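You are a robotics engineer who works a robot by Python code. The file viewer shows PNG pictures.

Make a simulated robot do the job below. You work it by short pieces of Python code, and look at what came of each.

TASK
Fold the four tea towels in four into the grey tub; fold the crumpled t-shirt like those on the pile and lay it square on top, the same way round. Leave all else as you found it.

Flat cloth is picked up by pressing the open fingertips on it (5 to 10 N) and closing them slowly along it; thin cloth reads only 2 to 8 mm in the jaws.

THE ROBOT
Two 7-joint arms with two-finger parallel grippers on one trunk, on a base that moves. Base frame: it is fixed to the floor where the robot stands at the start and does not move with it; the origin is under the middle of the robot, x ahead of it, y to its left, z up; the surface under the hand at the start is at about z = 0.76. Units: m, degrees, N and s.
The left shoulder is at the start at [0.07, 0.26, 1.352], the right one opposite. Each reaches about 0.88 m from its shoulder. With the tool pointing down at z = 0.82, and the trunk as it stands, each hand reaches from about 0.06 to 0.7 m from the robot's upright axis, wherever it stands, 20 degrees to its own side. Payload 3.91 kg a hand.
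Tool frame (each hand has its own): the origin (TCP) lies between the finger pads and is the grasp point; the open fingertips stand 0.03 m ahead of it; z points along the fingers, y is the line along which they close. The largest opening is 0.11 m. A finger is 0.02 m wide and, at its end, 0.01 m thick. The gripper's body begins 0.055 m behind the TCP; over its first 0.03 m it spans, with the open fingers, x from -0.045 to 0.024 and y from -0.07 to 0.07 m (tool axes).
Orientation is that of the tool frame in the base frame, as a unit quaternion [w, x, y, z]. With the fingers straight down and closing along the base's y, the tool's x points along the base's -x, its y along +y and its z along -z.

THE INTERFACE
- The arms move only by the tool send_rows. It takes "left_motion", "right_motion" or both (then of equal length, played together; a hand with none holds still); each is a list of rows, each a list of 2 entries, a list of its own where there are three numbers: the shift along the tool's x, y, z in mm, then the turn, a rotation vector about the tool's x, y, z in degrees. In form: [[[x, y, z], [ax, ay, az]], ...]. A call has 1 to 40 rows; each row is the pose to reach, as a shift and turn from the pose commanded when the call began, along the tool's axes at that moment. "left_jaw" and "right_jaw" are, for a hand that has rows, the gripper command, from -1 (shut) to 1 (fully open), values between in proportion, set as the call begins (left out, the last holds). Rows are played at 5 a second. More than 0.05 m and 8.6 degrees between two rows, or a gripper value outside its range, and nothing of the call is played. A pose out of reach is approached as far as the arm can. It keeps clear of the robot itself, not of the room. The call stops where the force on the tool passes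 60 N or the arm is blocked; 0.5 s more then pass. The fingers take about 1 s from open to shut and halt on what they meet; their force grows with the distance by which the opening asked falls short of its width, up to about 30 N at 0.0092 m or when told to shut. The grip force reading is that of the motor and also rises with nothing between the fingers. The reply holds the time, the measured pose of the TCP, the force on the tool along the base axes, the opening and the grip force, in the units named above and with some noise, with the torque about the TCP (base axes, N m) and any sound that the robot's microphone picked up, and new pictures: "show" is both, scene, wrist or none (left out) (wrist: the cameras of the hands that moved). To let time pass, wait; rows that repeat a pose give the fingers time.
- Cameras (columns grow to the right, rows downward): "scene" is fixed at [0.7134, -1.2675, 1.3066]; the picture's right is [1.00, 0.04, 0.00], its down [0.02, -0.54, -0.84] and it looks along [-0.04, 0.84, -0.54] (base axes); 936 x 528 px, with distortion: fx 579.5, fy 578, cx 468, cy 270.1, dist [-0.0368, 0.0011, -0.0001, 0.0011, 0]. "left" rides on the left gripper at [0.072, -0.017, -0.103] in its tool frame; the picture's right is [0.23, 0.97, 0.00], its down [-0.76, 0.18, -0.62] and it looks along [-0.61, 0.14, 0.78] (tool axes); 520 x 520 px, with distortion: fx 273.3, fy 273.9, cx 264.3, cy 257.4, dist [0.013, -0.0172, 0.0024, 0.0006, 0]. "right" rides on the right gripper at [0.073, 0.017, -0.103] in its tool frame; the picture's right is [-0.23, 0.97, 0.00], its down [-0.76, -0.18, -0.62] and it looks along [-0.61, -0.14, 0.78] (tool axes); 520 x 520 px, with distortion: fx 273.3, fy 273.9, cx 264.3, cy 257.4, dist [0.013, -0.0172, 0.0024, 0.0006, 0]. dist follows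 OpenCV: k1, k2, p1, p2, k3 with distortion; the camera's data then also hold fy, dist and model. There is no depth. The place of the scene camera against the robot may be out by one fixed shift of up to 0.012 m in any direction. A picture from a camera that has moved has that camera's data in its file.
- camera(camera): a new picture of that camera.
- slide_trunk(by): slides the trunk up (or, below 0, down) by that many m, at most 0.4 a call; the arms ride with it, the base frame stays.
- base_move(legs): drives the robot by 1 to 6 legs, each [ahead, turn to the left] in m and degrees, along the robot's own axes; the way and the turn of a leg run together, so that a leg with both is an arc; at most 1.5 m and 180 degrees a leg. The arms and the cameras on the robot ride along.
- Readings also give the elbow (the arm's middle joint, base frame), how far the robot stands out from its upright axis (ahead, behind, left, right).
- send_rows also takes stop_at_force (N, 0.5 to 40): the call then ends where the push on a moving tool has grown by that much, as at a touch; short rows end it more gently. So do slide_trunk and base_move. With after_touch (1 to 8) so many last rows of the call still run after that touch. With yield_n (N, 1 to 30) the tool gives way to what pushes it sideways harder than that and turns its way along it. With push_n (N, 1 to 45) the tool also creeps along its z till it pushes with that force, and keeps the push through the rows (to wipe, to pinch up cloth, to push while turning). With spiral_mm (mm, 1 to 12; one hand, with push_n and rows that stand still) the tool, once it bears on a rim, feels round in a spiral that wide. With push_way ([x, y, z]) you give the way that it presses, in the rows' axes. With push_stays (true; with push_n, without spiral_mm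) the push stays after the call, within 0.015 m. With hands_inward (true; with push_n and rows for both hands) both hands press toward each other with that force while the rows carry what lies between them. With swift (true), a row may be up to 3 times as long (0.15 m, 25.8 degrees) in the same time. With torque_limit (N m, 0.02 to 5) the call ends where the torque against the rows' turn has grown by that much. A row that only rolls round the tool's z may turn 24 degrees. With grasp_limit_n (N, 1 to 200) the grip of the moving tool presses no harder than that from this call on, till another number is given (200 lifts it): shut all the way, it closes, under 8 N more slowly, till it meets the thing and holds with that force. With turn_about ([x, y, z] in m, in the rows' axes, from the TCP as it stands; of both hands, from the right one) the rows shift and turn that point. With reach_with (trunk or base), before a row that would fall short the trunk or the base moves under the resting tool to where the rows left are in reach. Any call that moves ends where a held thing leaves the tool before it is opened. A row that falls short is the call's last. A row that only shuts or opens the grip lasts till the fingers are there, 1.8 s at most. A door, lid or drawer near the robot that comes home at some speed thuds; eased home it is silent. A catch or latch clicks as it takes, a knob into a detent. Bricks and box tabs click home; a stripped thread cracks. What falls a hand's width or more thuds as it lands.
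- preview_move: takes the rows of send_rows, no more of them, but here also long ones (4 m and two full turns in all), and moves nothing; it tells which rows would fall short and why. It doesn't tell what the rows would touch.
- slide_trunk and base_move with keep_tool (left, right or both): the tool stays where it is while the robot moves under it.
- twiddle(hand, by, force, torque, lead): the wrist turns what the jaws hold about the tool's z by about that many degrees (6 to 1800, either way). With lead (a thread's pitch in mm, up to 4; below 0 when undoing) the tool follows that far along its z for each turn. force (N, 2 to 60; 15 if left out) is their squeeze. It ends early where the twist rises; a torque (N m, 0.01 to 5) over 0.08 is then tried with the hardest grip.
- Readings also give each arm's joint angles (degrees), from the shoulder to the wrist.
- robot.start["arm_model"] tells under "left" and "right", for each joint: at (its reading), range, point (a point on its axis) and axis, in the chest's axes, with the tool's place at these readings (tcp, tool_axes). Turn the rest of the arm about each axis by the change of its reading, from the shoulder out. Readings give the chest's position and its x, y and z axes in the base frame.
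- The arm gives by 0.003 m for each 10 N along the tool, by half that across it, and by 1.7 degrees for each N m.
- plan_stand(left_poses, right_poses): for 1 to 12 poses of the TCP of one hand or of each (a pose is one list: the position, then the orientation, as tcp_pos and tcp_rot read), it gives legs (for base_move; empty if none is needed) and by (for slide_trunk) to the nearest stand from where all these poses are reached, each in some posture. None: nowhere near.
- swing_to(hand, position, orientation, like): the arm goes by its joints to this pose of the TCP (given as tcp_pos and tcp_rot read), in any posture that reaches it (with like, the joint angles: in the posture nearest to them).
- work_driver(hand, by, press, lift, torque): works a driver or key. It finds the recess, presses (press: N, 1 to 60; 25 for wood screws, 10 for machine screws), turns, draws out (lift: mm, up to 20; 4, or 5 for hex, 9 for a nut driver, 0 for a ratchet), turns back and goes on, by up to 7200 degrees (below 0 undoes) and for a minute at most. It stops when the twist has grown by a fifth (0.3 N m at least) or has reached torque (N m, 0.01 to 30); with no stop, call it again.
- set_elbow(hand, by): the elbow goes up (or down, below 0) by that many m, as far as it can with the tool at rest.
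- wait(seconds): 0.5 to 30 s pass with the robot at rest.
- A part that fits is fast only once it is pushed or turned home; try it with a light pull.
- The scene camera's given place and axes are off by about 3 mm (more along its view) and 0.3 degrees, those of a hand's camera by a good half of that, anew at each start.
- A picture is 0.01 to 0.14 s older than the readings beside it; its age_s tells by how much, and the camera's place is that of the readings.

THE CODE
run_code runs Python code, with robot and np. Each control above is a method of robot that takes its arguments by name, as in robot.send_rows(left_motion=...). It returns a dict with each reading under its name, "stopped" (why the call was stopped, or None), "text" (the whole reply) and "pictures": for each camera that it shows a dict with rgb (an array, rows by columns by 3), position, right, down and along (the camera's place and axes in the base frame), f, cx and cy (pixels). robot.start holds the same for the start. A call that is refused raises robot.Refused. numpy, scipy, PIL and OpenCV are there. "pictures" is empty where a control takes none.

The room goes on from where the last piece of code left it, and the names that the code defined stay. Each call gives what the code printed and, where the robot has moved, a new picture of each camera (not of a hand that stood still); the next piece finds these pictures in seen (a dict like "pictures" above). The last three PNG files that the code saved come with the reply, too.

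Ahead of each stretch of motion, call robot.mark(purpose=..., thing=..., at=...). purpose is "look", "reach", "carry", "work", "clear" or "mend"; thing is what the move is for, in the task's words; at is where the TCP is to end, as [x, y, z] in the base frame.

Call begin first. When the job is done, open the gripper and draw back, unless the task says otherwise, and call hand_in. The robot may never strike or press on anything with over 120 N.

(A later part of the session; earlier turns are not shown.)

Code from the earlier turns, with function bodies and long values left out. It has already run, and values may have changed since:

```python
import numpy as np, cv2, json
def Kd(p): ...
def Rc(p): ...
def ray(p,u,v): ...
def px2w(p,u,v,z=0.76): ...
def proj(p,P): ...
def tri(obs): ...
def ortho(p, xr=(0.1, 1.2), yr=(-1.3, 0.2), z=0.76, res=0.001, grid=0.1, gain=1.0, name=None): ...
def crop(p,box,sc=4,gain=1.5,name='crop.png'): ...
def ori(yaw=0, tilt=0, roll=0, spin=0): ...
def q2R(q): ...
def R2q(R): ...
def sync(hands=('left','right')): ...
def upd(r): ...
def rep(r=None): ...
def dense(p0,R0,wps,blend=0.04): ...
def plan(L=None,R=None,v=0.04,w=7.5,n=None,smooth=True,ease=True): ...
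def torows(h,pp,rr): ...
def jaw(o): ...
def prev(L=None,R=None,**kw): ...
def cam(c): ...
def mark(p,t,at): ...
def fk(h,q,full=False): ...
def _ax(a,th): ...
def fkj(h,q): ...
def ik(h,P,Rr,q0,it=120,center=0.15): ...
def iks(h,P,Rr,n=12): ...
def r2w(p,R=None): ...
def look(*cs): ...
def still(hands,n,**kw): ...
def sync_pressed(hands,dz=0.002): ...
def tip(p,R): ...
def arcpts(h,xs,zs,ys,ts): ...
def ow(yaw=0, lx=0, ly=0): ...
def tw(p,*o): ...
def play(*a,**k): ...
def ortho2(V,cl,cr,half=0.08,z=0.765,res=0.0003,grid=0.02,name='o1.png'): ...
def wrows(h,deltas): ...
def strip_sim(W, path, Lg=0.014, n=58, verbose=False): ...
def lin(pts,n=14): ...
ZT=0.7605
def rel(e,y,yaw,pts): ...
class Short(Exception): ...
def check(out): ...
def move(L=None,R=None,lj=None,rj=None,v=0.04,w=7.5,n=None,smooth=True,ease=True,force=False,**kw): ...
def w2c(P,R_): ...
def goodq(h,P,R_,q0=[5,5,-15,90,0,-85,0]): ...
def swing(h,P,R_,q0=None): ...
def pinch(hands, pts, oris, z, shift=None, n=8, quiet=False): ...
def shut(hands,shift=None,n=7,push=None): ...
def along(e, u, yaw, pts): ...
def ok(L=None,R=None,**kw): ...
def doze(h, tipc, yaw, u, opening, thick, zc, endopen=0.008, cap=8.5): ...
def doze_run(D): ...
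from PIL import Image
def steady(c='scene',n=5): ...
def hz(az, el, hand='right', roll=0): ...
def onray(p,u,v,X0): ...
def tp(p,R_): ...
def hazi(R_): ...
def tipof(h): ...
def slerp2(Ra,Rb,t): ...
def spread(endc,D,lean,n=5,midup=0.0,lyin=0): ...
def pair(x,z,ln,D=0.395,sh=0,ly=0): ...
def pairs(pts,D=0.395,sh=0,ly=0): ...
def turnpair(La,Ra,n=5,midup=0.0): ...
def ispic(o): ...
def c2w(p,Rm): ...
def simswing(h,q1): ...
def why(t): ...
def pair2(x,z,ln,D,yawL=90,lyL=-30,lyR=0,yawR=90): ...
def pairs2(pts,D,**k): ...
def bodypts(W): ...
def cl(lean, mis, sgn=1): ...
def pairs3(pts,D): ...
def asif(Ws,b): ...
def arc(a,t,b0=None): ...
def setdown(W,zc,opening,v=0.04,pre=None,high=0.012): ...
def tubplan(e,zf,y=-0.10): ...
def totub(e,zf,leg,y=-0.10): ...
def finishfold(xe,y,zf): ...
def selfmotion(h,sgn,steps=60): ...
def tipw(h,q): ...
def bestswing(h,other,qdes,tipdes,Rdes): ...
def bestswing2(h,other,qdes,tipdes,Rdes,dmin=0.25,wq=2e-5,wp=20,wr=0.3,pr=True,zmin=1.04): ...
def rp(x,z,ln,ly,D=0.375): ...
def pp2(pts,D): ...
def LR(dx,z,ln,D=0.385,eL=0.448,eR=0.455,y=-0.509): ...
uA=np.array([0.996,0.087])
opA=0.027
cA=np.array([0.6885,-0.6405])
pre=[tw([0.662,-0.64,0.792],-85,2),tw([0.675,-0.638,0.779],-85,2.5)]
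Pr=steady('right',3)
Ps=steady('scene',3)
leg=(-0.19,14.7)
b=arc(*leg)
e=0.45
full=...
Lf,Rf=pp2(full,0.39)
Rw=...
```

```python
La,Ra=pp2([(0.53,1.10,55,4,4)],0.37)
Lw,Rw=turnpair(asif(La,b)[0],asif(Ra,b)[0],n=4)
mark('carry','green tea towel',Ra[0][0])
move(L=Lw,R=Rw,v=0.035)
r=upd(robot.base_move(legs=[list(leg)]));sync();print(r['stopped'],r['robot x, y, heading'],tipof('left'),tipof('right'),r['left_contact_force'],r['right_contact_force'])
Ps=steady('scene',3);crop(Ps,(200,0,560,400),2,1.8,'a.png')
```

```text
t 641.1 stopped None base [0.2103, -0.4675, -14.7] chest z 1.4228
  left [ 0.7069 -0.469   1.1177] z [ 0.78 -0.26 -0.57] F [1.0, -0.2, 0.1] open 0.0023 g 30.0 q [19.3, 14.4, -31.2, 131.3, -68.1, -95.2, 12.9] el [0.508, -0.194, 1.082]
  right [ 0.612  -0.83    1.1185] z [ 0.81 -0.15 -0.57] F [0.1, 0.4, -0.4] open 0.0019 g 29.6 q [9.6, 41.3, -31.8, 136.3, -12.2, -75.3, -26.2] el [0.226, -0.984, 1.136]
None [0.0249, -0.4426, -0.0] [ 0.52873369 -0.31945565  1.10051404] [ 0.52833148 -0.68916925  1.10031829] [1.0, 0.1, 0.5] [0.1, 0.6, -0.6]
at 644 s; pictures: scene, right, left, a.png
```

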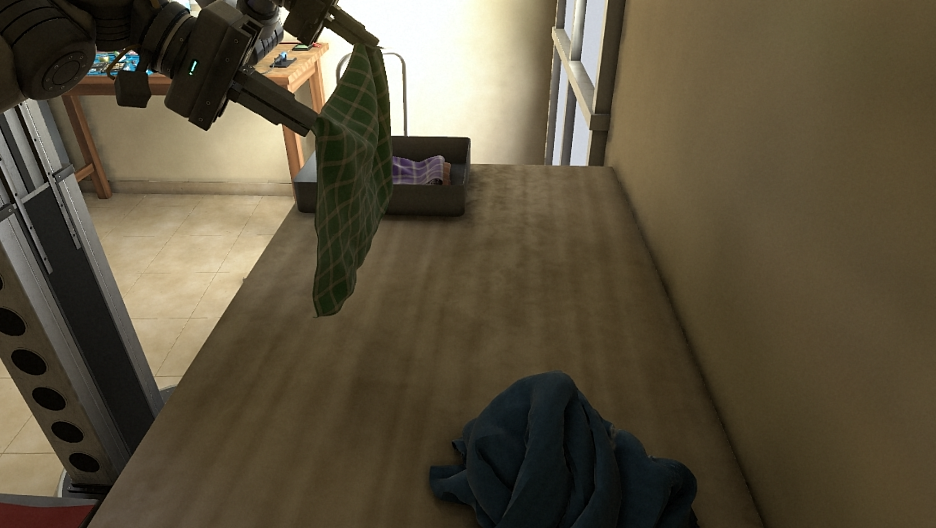

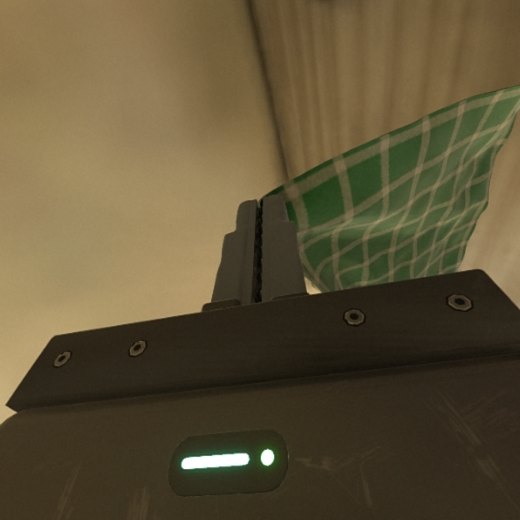

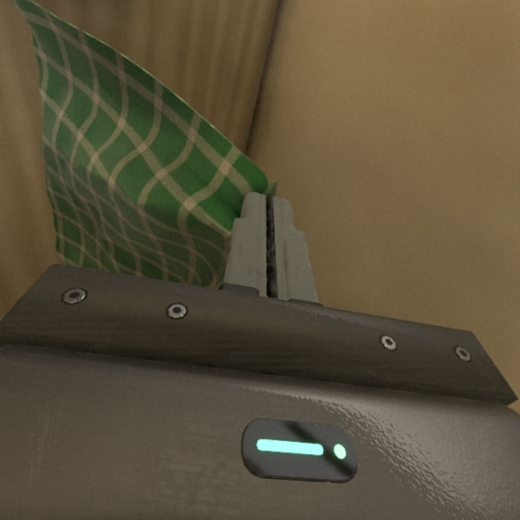

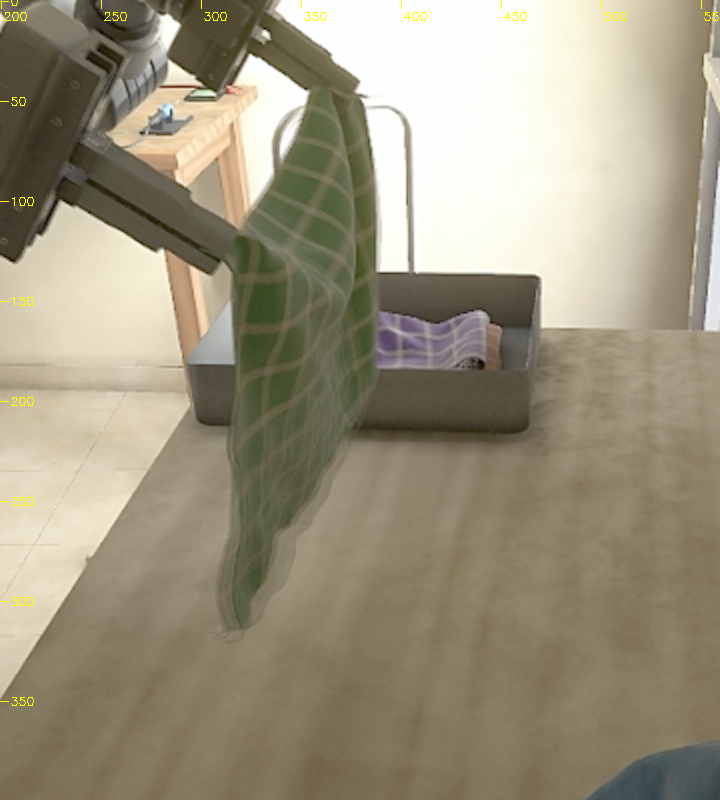

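```python
Lw,Rw=pp2([(0.455,1.06,58,4,4)],0.392)
Lf,Rf=pp2(full,0.392);o,t=ok(L=Lw+Lf,R=Rw+Rf,v=0.025);print(why(t));assert o
mark('carry','green tea towel',Rw[-1][0])
move(L=Lw,R=Rw,v=0.025)
Ps=steady('scene',3);crop(Ps,(150,0,550,400),2,1.8,'a.png');
```

```text
every row is in reach
t 649.3 stopped None base [0.0249, -0.4426, -0.0] chest z 1.4227
  left [ 0.4289 -0.3077  1.0763] z [ 0.85 -0.06 -0.53] F [1.1, -0.1, 0.3] open 0.0023 g 30.1 q [25.8, 26.5, -60.5, 136.3, -71.0, -105.6, 44.3] el [0.26, -0.035, 1.114]
  right [ 0.4283 -0.7032  1.0764] z [ 0.85  0.06 -0.53] F [0.0, 0.6, -0.6] open 0.0019 g 30.2 q [-21.9, 6.4, 4.2, 139.9, -16.8, -58.5, -68.2] el [-0.018, -0.744, 1.063]
at 650 s; pictures: scene, right, left, a.png
```

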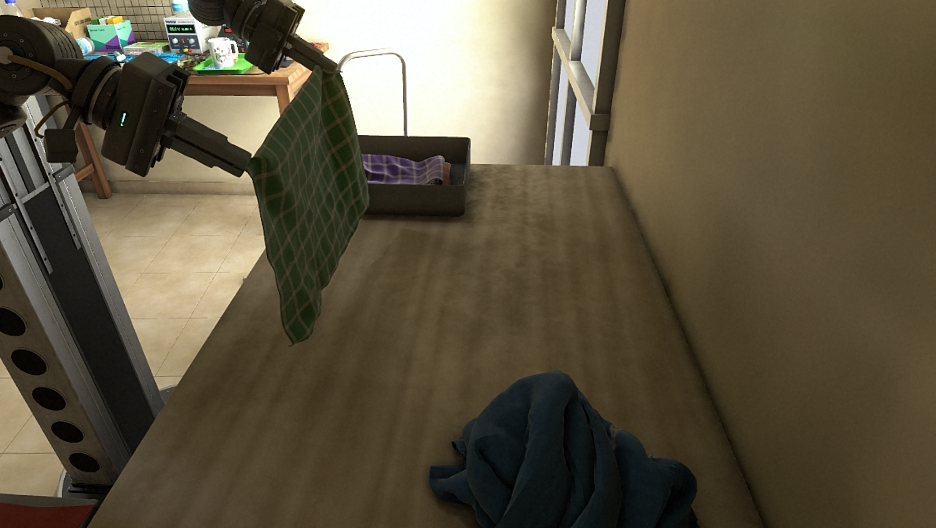

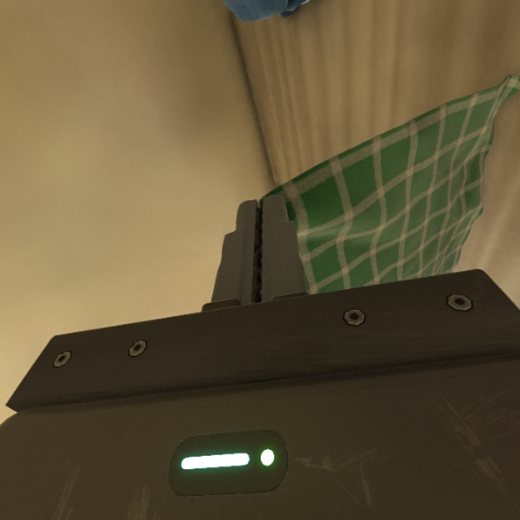

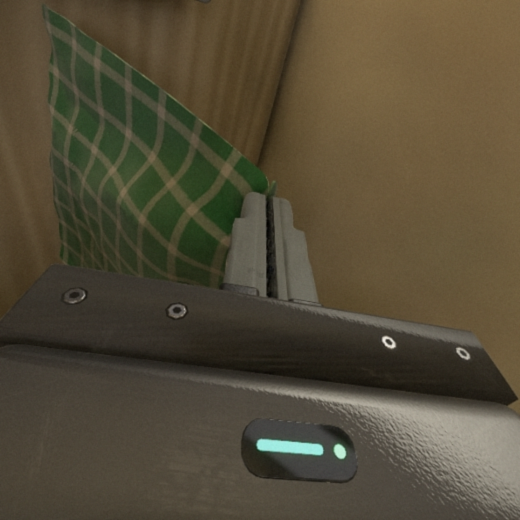

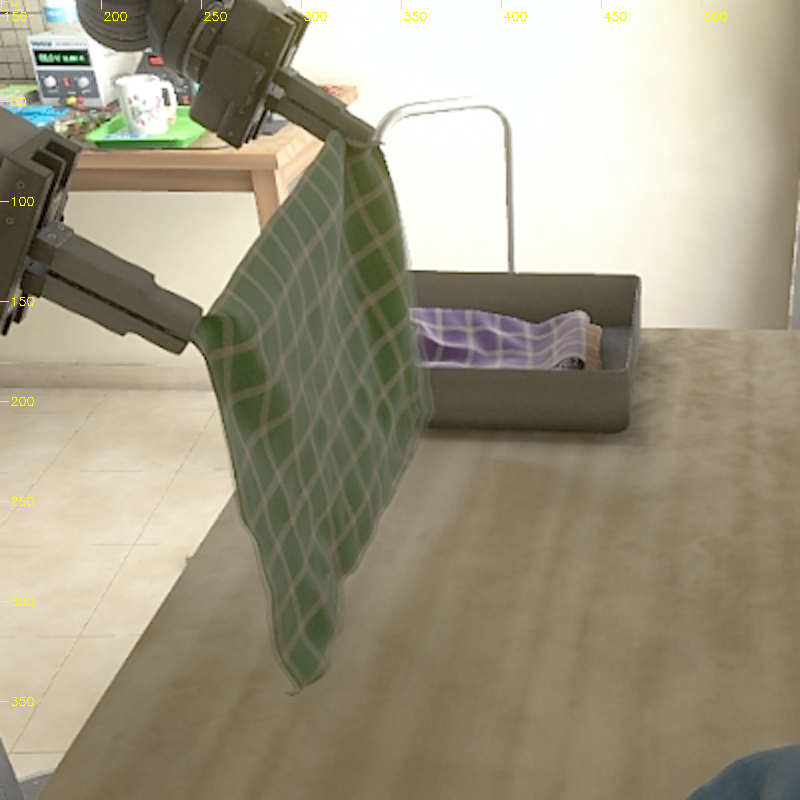

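```python
Dg=0.404
Lw,Rw=pp2([(0.445,1.035,58,4,4),(0.48,0.997,52,4,4),(0.55,0.947,40,4,4),(0.61,0.89,28,4,4),(0.625,0.872,25,4,4)],Dg)
mark('work','green tea towel',Rw[-1][0])
move(L=Lw,R=Rw,v=0.021)
Ps=steady('scene',3);Pl=steady('left',2);Pr=steady('right',2)
ortho(Ps,xr=(0.33,0.75),yr=(-0.8,-0.22),z=ZT+0.002,res=0.0006,grid=0.02,gain=1.8,name='a.png');
```

```text
t 653.2 stopped None base [0.0249, -0.4426, -0.0] chest z 1.424
  left [ 0.6111 -0.3013  0.8997] z [ 0.43 -0.07 -0.9 ] F [0.3, -1.1, 0.2] open 0.0023 g 30.3 q [72.0, 15.4, -121.6, 76.7, -33.9, -29.3, 57.4] el [0.442, -0.1049, 1.293]
  right [ 0.6116 -0.7091  0.9004] z [ 0.42  0.07 -0.9 ] F [-0.3, 1.8, 0.1] open 0.0019 g 29.6 q [16.3, 6.9, 1.0, 80.2, -30.5, -68.6, -60.3] el [0.229, -0.745, 1.072]
at 653 s; pictures: scene, right, left, a.png
```

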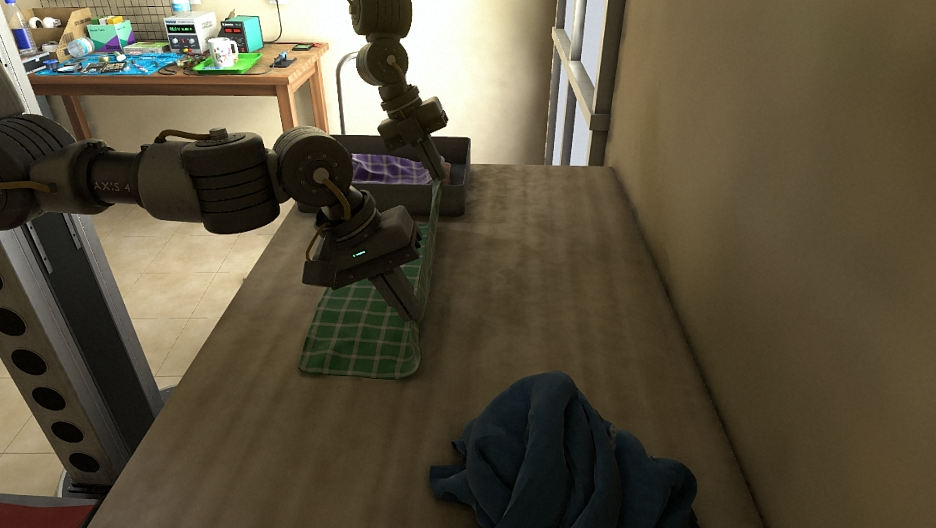

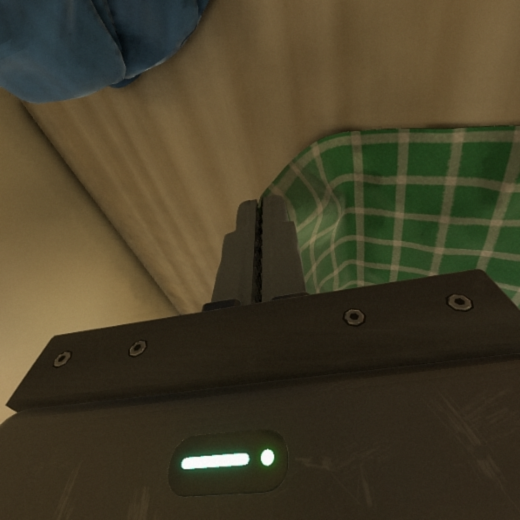

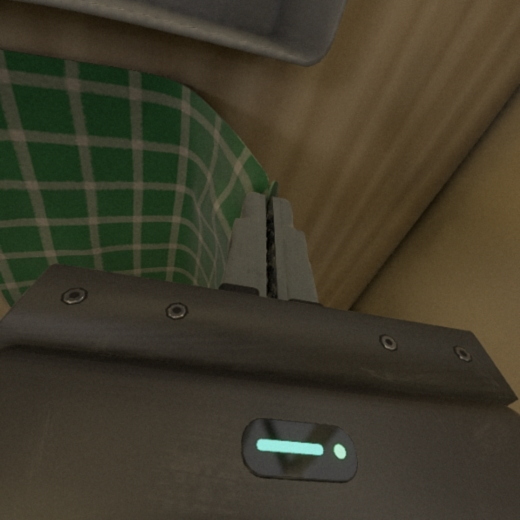

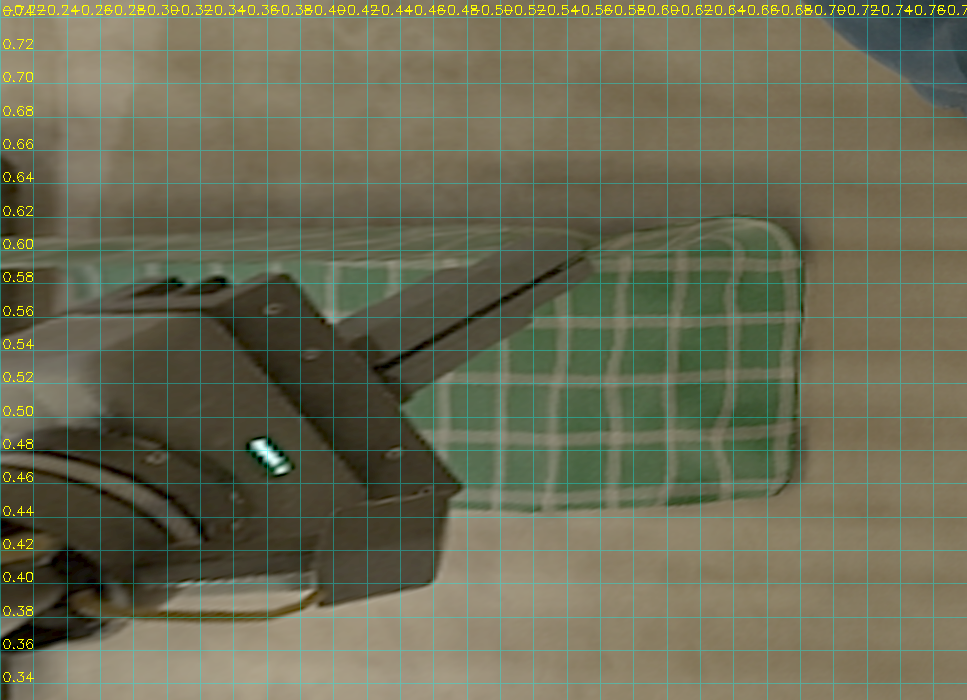

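```python
e=0.452
Lw,Rw=pp2([(e+0.125,ZT+0.098,32,4,4),(e+0.085,ZT+0.078,40,4,4)],Dg)
mark('work','green tea towel',Rw[-1][0])
move(L=Lw,R=Rw,v=0.022)
Ps=steady('scene',3);Pl=steady('left',2);Pr=steady('right',2)
a=ortho(Pl,xr=(0.38,0.66),yr=(-0.42,-0.22),z=ZT+0.002,res=0.0004,grid=0.02,gain=1.6)
b=ortho(Pr,xr=(0.38,0.66),yr=(-0.8,-0.60),z=ZT+0.002,res=0.0004,grid=0.02,gain=1.6)
Image.fromarray(np.hstack([a,b])).save('a.png');crop(Ps,(230,180,480,420),4,1.8,'b.png');
```

```text
t 655.3 stopped None base [0.0249, -0.4426, -0.0] chest z 1.4226
  left [ 0.5166 -0.3007  0.8624] z [ 0.64 -0.06 -0.76] F [0.8, -1.6, 0.4] open 0.0023 g 29.8 q [61.1, 20.2, -128.7, 92.2, -4.5, -60.7, 41.4] el [0.402, -0.071, 1.23]
  right [ 0.5171 -0.7087  0.8625] z [ 0.64  0.06 -0.76] F [-0.1, 2.2, -0.1] open 0.0019 g 29.5 q [-4.7, 13.6, -10.0, 94.8, -8.6, -47.0, -65.6] el [0.094, -0.783, 1.052]
at 655 s; pictures: scene, right, left, a.png, b.png
```

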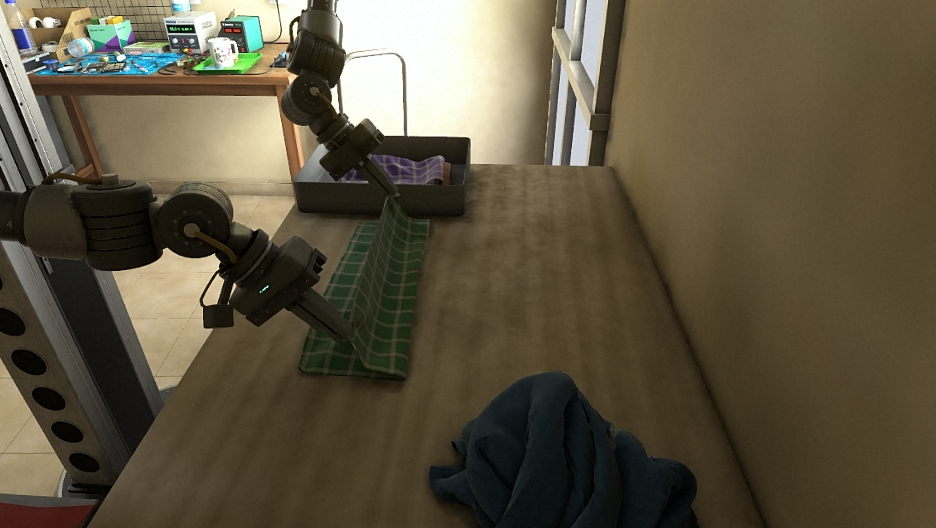

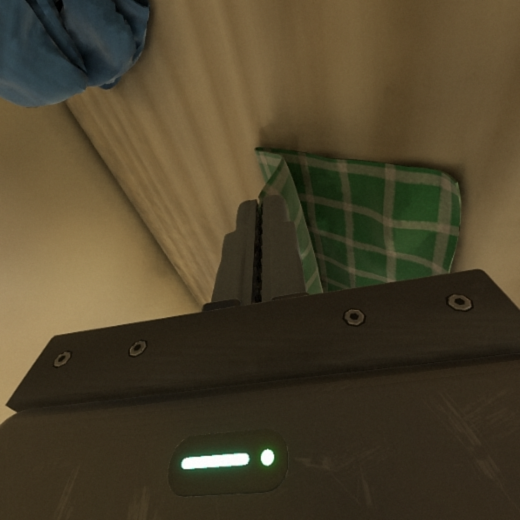

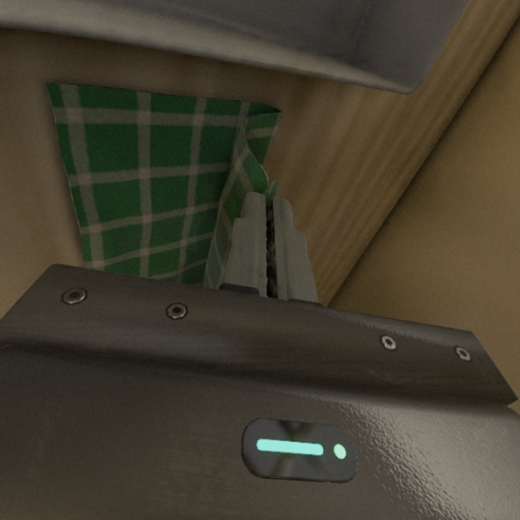

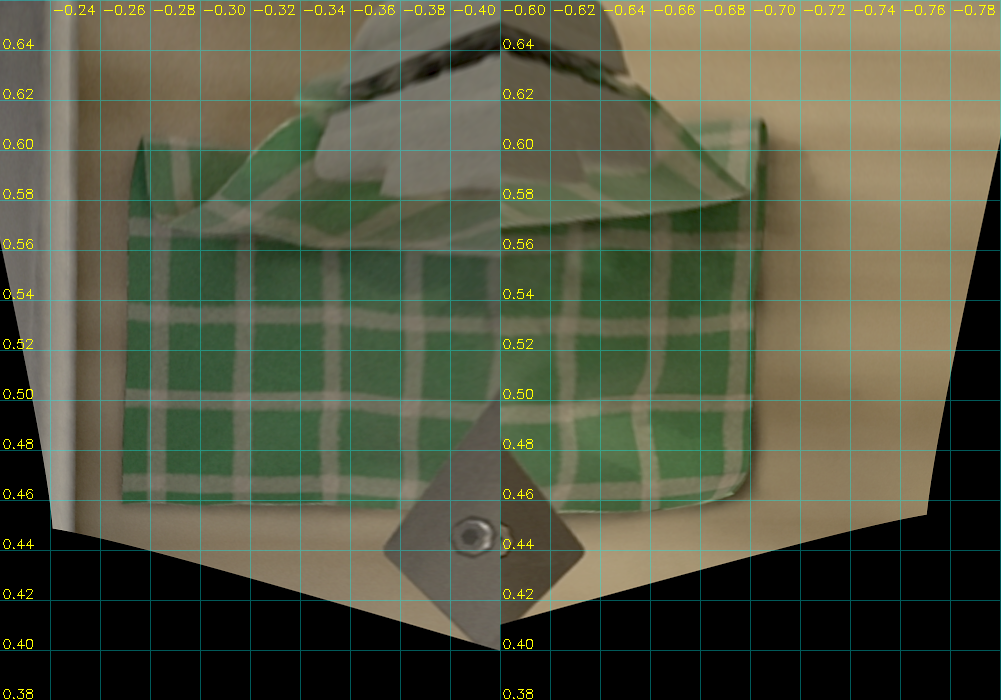

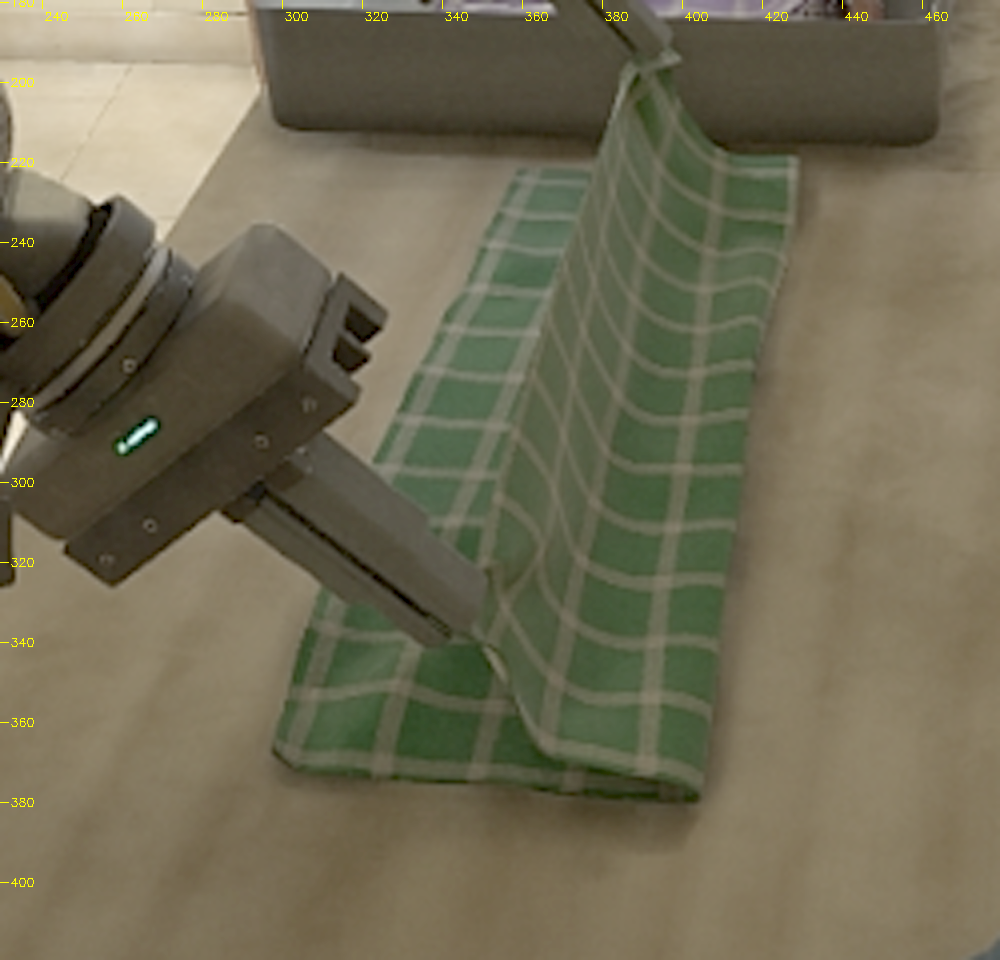

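```python
def LR(dx,z,ln,D=0.403,xL=0.473,xR=0.464,y=-0.49): return tw([xL+dx,y+D/2,z],-90,ln-5,-10),tw([xR+dx,y-D/2,z],90,ln,4)
W=[LR(0.036,ZT+0.05,45,y=-0.496),LR(0.0,ZT+0.015,48)];W2=[LR(-0.022,ZT+0.016,48,0.405),LR(-0.045,ZT+0.022,46,0.405),LR(-0.035,ZT+0.07,32,0.40)]
print([(w[0][0]+w[0][1].apply([0.072,-0.017,-0.103])).round(3) for w in W+W2])
o,t=ok(L=[w[0] for w in W+W2],R=[w[1] for w in W+W2]);print(why(t));assert o
mark('work','green tea towel',W[-1][1][0])
move(L=[w[0] for w in W],R=[w[1] for w in W],v=0.02,quiet=True)
Ps=steady('scene',2);crop(Ps,(230,180,480,420),4,1.8,'b.png')
mark('clear','green tea towel',W2[-1][1][0])
still(('left','right'),2,left_jaw=jaw(0.014),right_jaw=jaw(0.014))
move(L=[w[0] for w in W2],R=[w[1] for w in W2],v=0.025)
Ps=steady('scene',3);Pl=steady('left',2);Pr=steady('right',2)
a=ortho(Pl,xr=(0.38,0.66),yr=(-0.42,-0.22),z=ZT+0.003,res=0.0004,grid=0.02,gain=1.6)
b=ortho(Pr,xr=(0.38,0.66),yr=(-0.8,-0.60),z=ZT+0.003,res=0.0004,grid=0.02,gain=1.6)
Image.fromarray(np.hstack([a,b])).save('a.png');crop(Ps,(230,180,480,420),4,1.8,'c.png');
```

```text
[array([ 0.415, -0.203,  0.888]), array([ 0.375, -0.198,  0.848]), array([ 0.353, -0.197,  0.849]), array([ 0.333, -0.196,  0.858]), array([ 0.366, -0.198,  0.927])]
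every row is in reach
t 659.8 stopped None base [0.0249, -0.4426, -0.0] chest z 1.4237
  left [ 0.4238 -0.2849  0.8572] z [ 0.45 -0.17 -0.88] F [0.5, 0.7, 0.2] open 0.0143 g 0.0 q [42.5, 35.3, -103.2, 104.2, -9.9, -56.5, 22.5] el [0.309, 0.015, 1.179]
  right [ 0.4124 -0.692   0.8565] z [ 0.53  0.06 -0.85] F [-0.1, 0.2, -0.2] open 0.0139 g 0.1 q [-17.0, 13.9, -11.1, 107.2, -7.0, -55.3, -65.5] el [0.015, -0.785, 1.062]
at 660 s; pictures: scene, right, left, b.png, a.png, c.png
```

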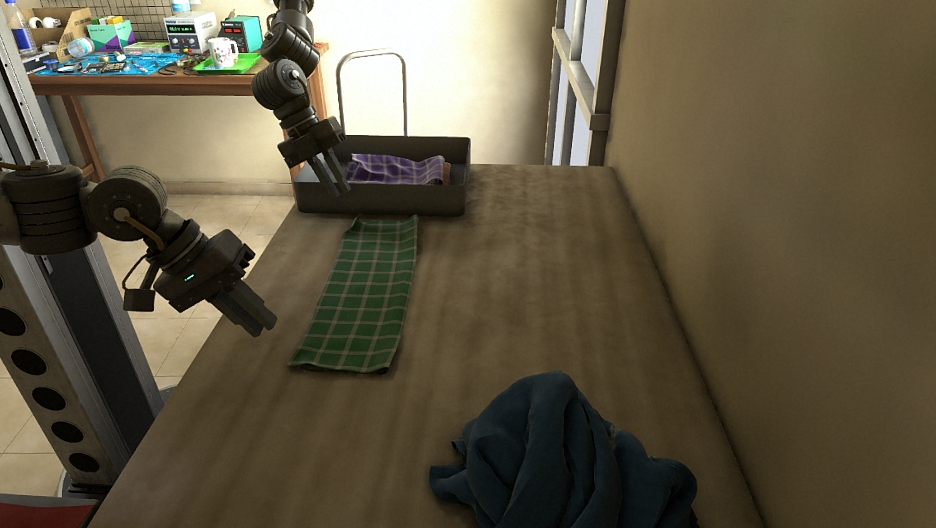

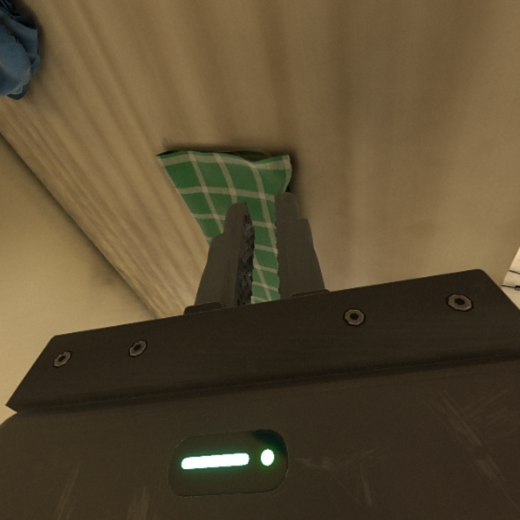

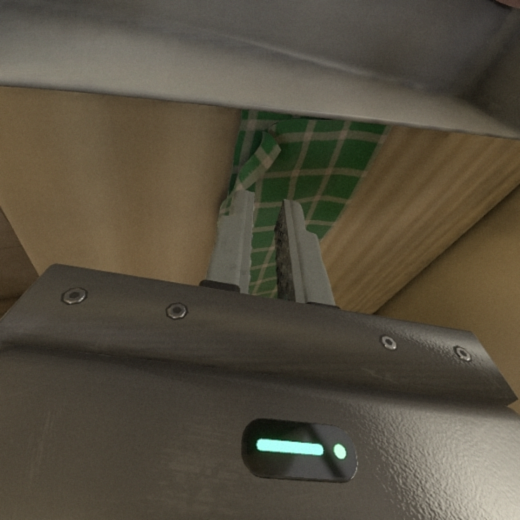

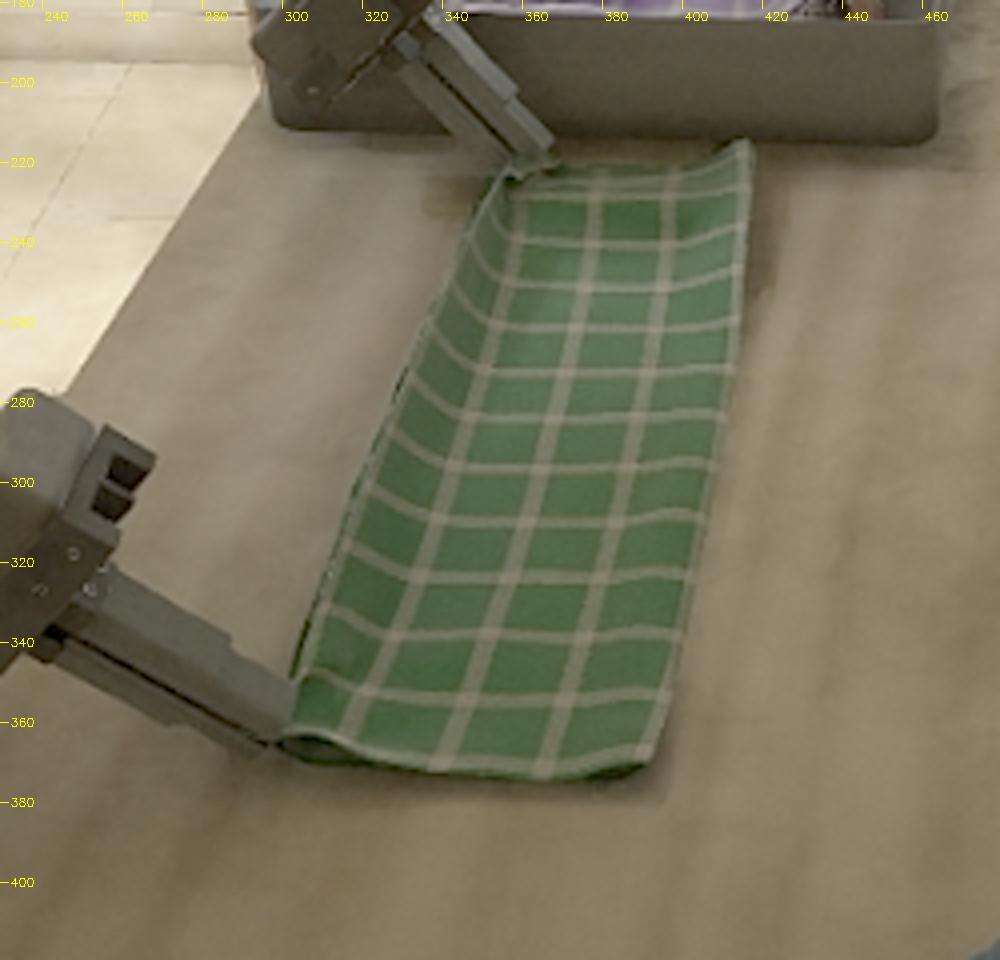

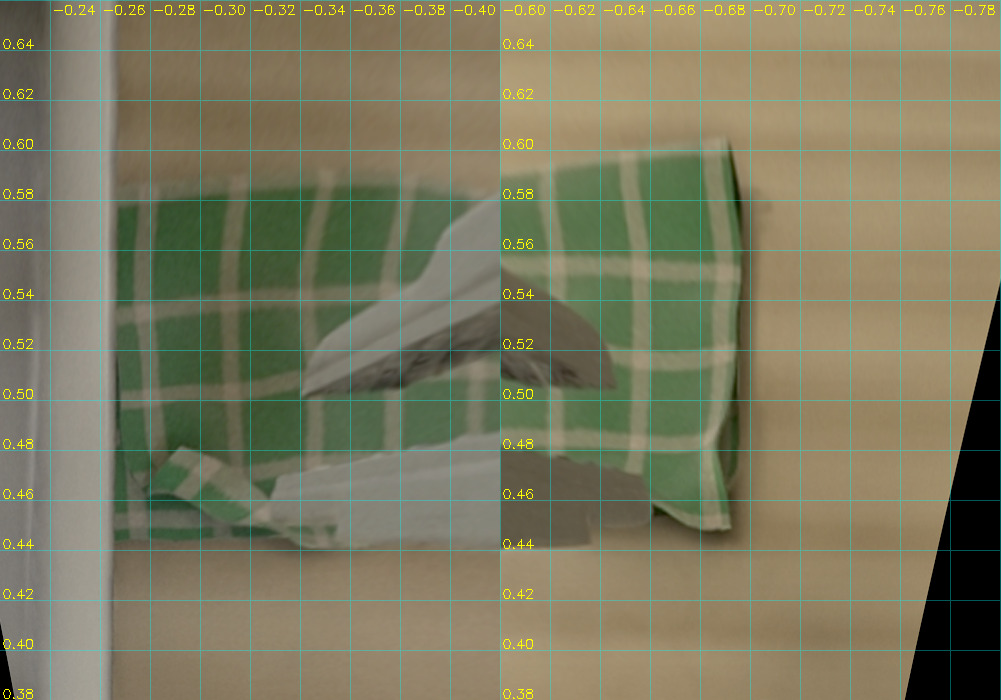

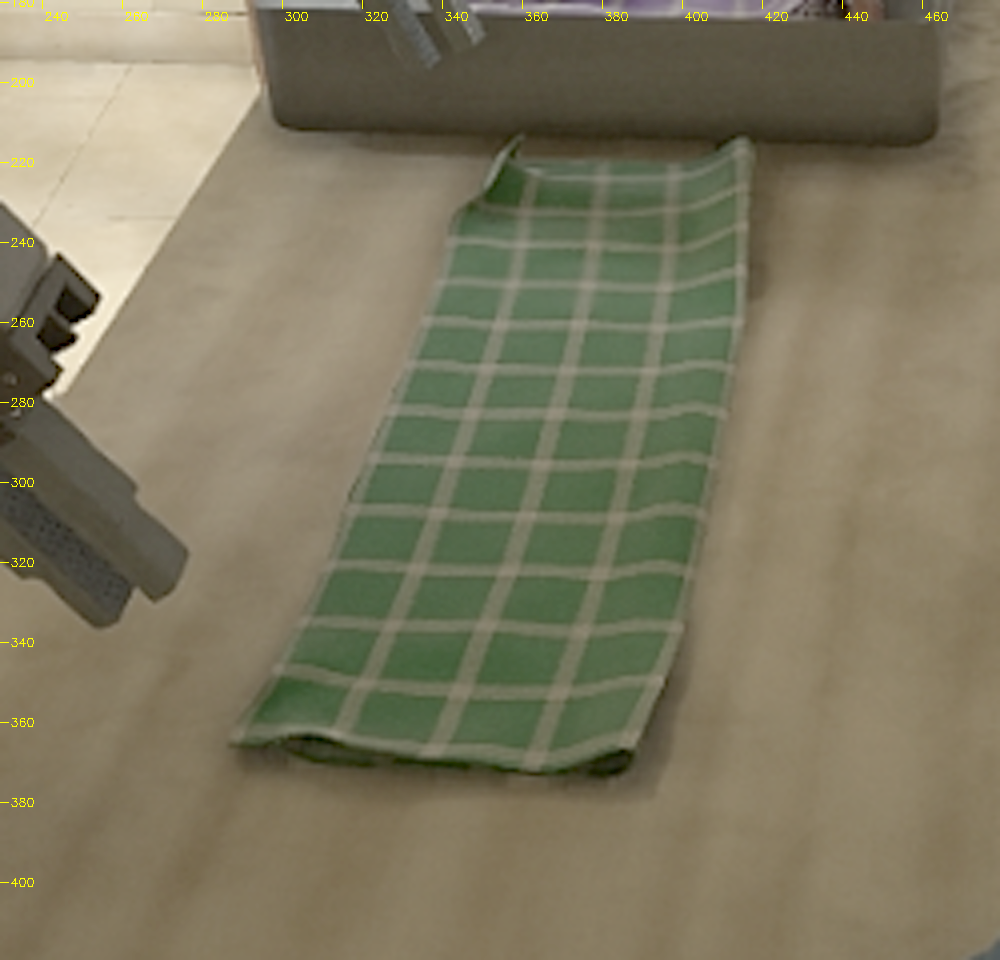

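```python
cL=(0.510,-0.281);cR=(0.517,-0.681)
mark('reach','green tea towel',[cR[0],cR[1],0.7878])
Lw=[tw([0.475,-0.295,ZT+0.09],-50,12,-4),tw([cL[0],cL[1],ZT+0.045],0,0,-3)];Rw=[tw([0.48,-0.685,ZT+0.085],50,12,2),tw([cR[0],cR[1],ZT+0.04],0,0,3)]
move(L=Lw,R=Rw,lj=0.04,rj=0.04,v=0.04)
Pl=steady('left',2);Pr=steady('right',2)
a=ortho(Pl,xr=(0.42,0.62),yr=(-0.36,-0.22),z=ZT+0.002,res=0.0003,grid=0.02,gain=1.6)
b=ortho(Pr,xr=(0.42,0.62),yr=(-0.76,-0.62),z=ZT+0.002,res=0.0003,grid=0.02,gain=1.6)
Image.fromarray(np.hstack([a,b])).save('a.png')
```

```text
t 663.3 stopped None base [0.0249, -0.4426, -0.0] chest z 1.4233
  left [ 0.5089 -0.2794  0.8361] z [-0.   -0.06 -1.  ] F [-0.2, 0.7, -0.5] open 0.0403 g 0.1 q [39.1, 16.4, -57.2, 63.2, -71.4, -44.5, 113.2] el [0.34, -0.098, 1.146]
  right [ 0.5157 -0.6827  0.8313] z [ 0.    0.05 -1.  ] F [-0.1, 0.3, 0.5] open 0.0399 g 0.0 q [13.1, -3.6, 0.5, 75.1, 15.7, -88.0, -15.4] el [0.209, -0.676, 1.063]
at 663 s; pictures: scene, right, left, a.png
```

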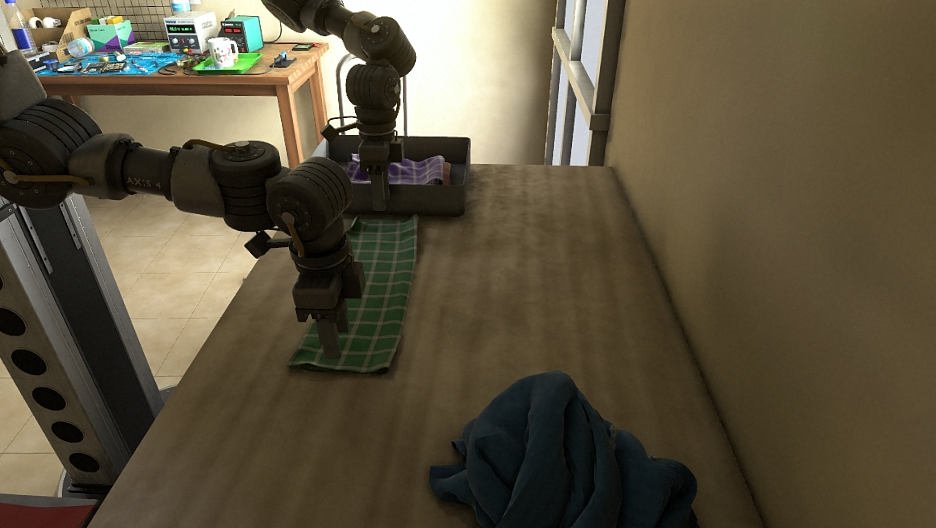

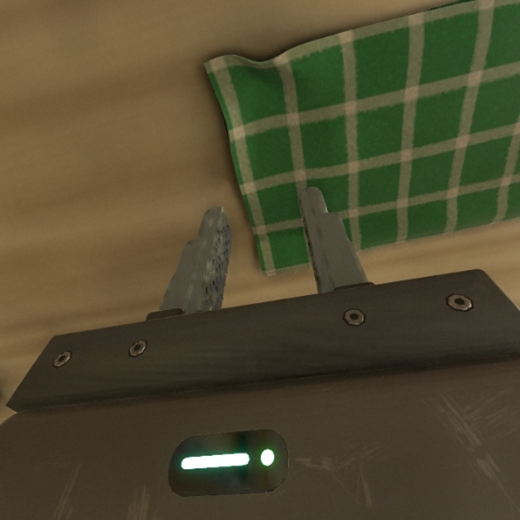

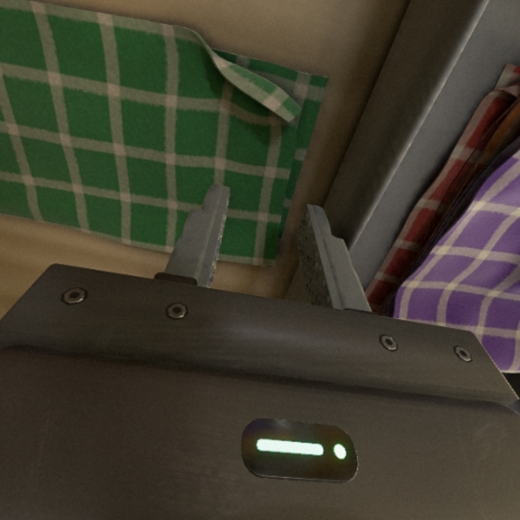

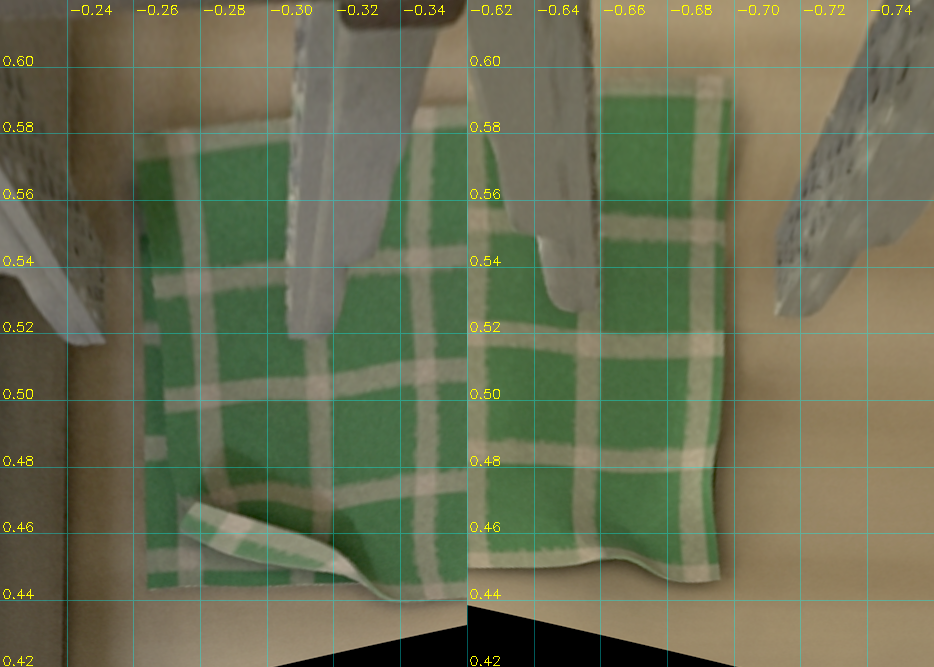

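```python
cL=(0.507,-0.279);cR=(0.517,-0.6825)
o=setdown({'left':(cL,0,(0,-1),0.003),'right':(cR,0,(0,1),0.0024)},0.7878,0.04)
assert o['left'][1]<-0.005 and o['right'][1]<-0.005 and o['left'][0]>4 and o['right'][0]>4
mark('work','green tea towel',[cR[0],cR[1]+0.018,0.7878])
doze_run({'left':doze('left',cL,0,(0,-1),0.04,0.0026,0.7878,endopen=0.005),'right':doze('right',cR,0,(0,1),0.04,0.0022,0.7878,endopen=0.005)})
a,b=tipof('left'),tipof('right');print(a,b)
mark('carry','green tea towel',[b[0],b[1],0.87])
Lw=[tw([a[0],a[1]+0.002,ZT+0.03],0,0,-10),tw([a[0],a[1]+0.004,ZT+0.08],0,0,-15)];Rw=[tw([b[0],b[1]-0.002,ZT+0.03],0,0,10),tw([b[0],b[1]-0.004,ZT+0.08],0,0,15)]
move(L=Lw,R=Rw,lj=0,rj=0,v=0.025,grasp_limit_n=200)
Ps=steady('scene',3);crop(Ps,(230,140,480,400),4,1.8,'a.png');
```

```text
down left z 0.7916 Fz 8.0 centre of pressure toward inner finger -0.031 lean 3.5
  down right z 0.7914 Fz 6.8 centre of pressure toward inner finger -0.021 lean 2.4
  shut {'left': (0.0074, 20.0, 12.4), 'right': (0.0025, 9.5, 7.2)}
[ 0.507      -0.2965      0.75812952] [ 0.517      -0.665       0.75811755]
t 670.7 stopped None base [0.0249, -0.4426, -0.0] chest z 1.4233
  left [ 0.5065 -0.2839  0.8706] z [ 0.01 -0.26 -0.97] F [0.2, 0.6, -0.4] open 0.0029 g 5.8 q [37.1, 22.1, -51.9, 73.0, -72.9, -34.9, 114.1] el [0.326, -0.06, 1.148]
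  right [ 0.516  -0.6763  0.8704] z [ 0.    0.26 -0.97] F [-0.1, 0.4, 0.1] open 0.0025 g 9.6 q [14.6, -10.1, 16.8, 82.0, 8.2, -96.9, -21.9] el [0.216, -0.642, 1.069]
at 671 s; pictures: scene, right, left, a.png
```

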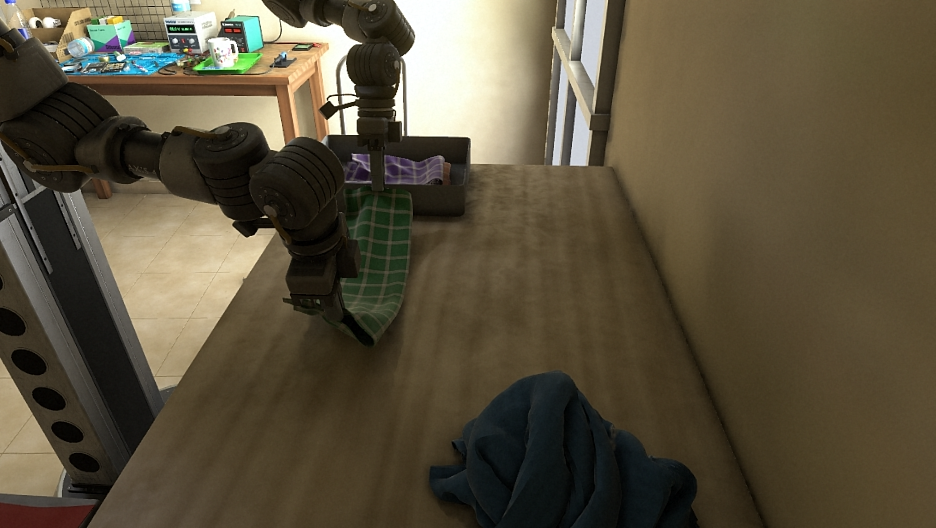

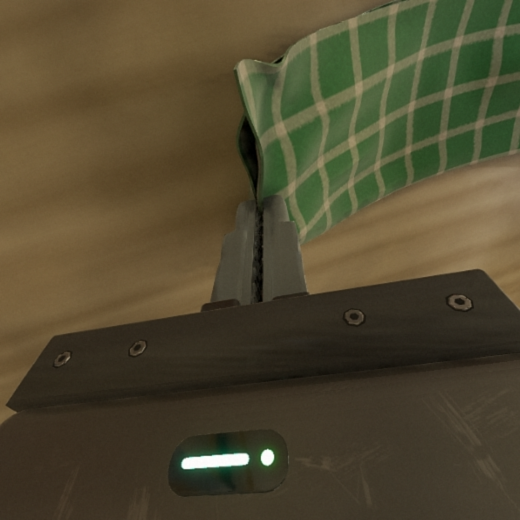

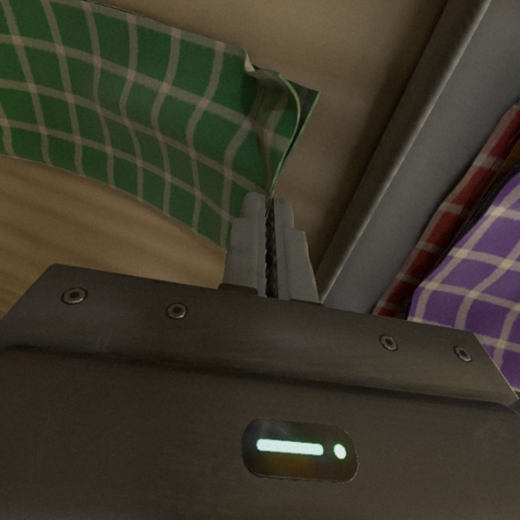

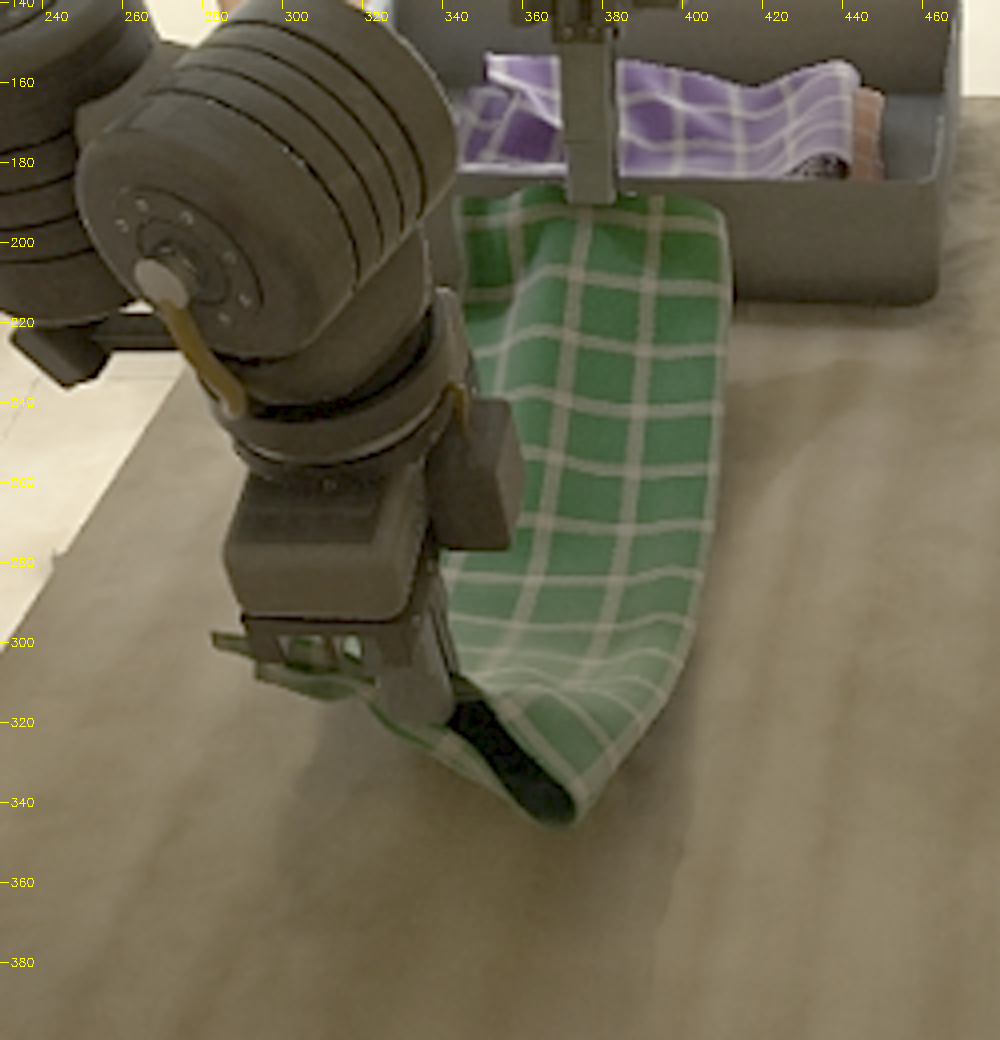

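```python
zf=0.797
for leg in [(0.02,45),(0.02,49),(0.04,45),(0.0,45),(0.02,40),(0.05,50)]:
    print(leg,np.round(arc(*leg),3));o=totub(0.412,zf,leg)
```

```text
(0.02, 45) [ 4.30e-02 -4.35e-01  4.50e+01]
every row is in reach
(0.02, 49) [ 4.30e-02 -4.35e-01  4.90e+01]
every row is in reach
(0.04, 45) [ 0.061 -0.428 45.   ]
left hand would fall short: row 8 (row 8: joint 5, 7 at its end (1 is at the shoulder)
(0.0, 45) [ 2.50e-02 -4.43e-01  4.50e+01]
every row is in reach
(0.02, 40) [ 0.043 -0.436 40.   ]
left hand would fall short: row 8, 9 (row 8: joint 5, 7 at its end (1 is at the shoulder)
(0.05, 50) [ 0.069 -0.422 50.   ]
every row is in reach
at 671 s; pictures: scene
```

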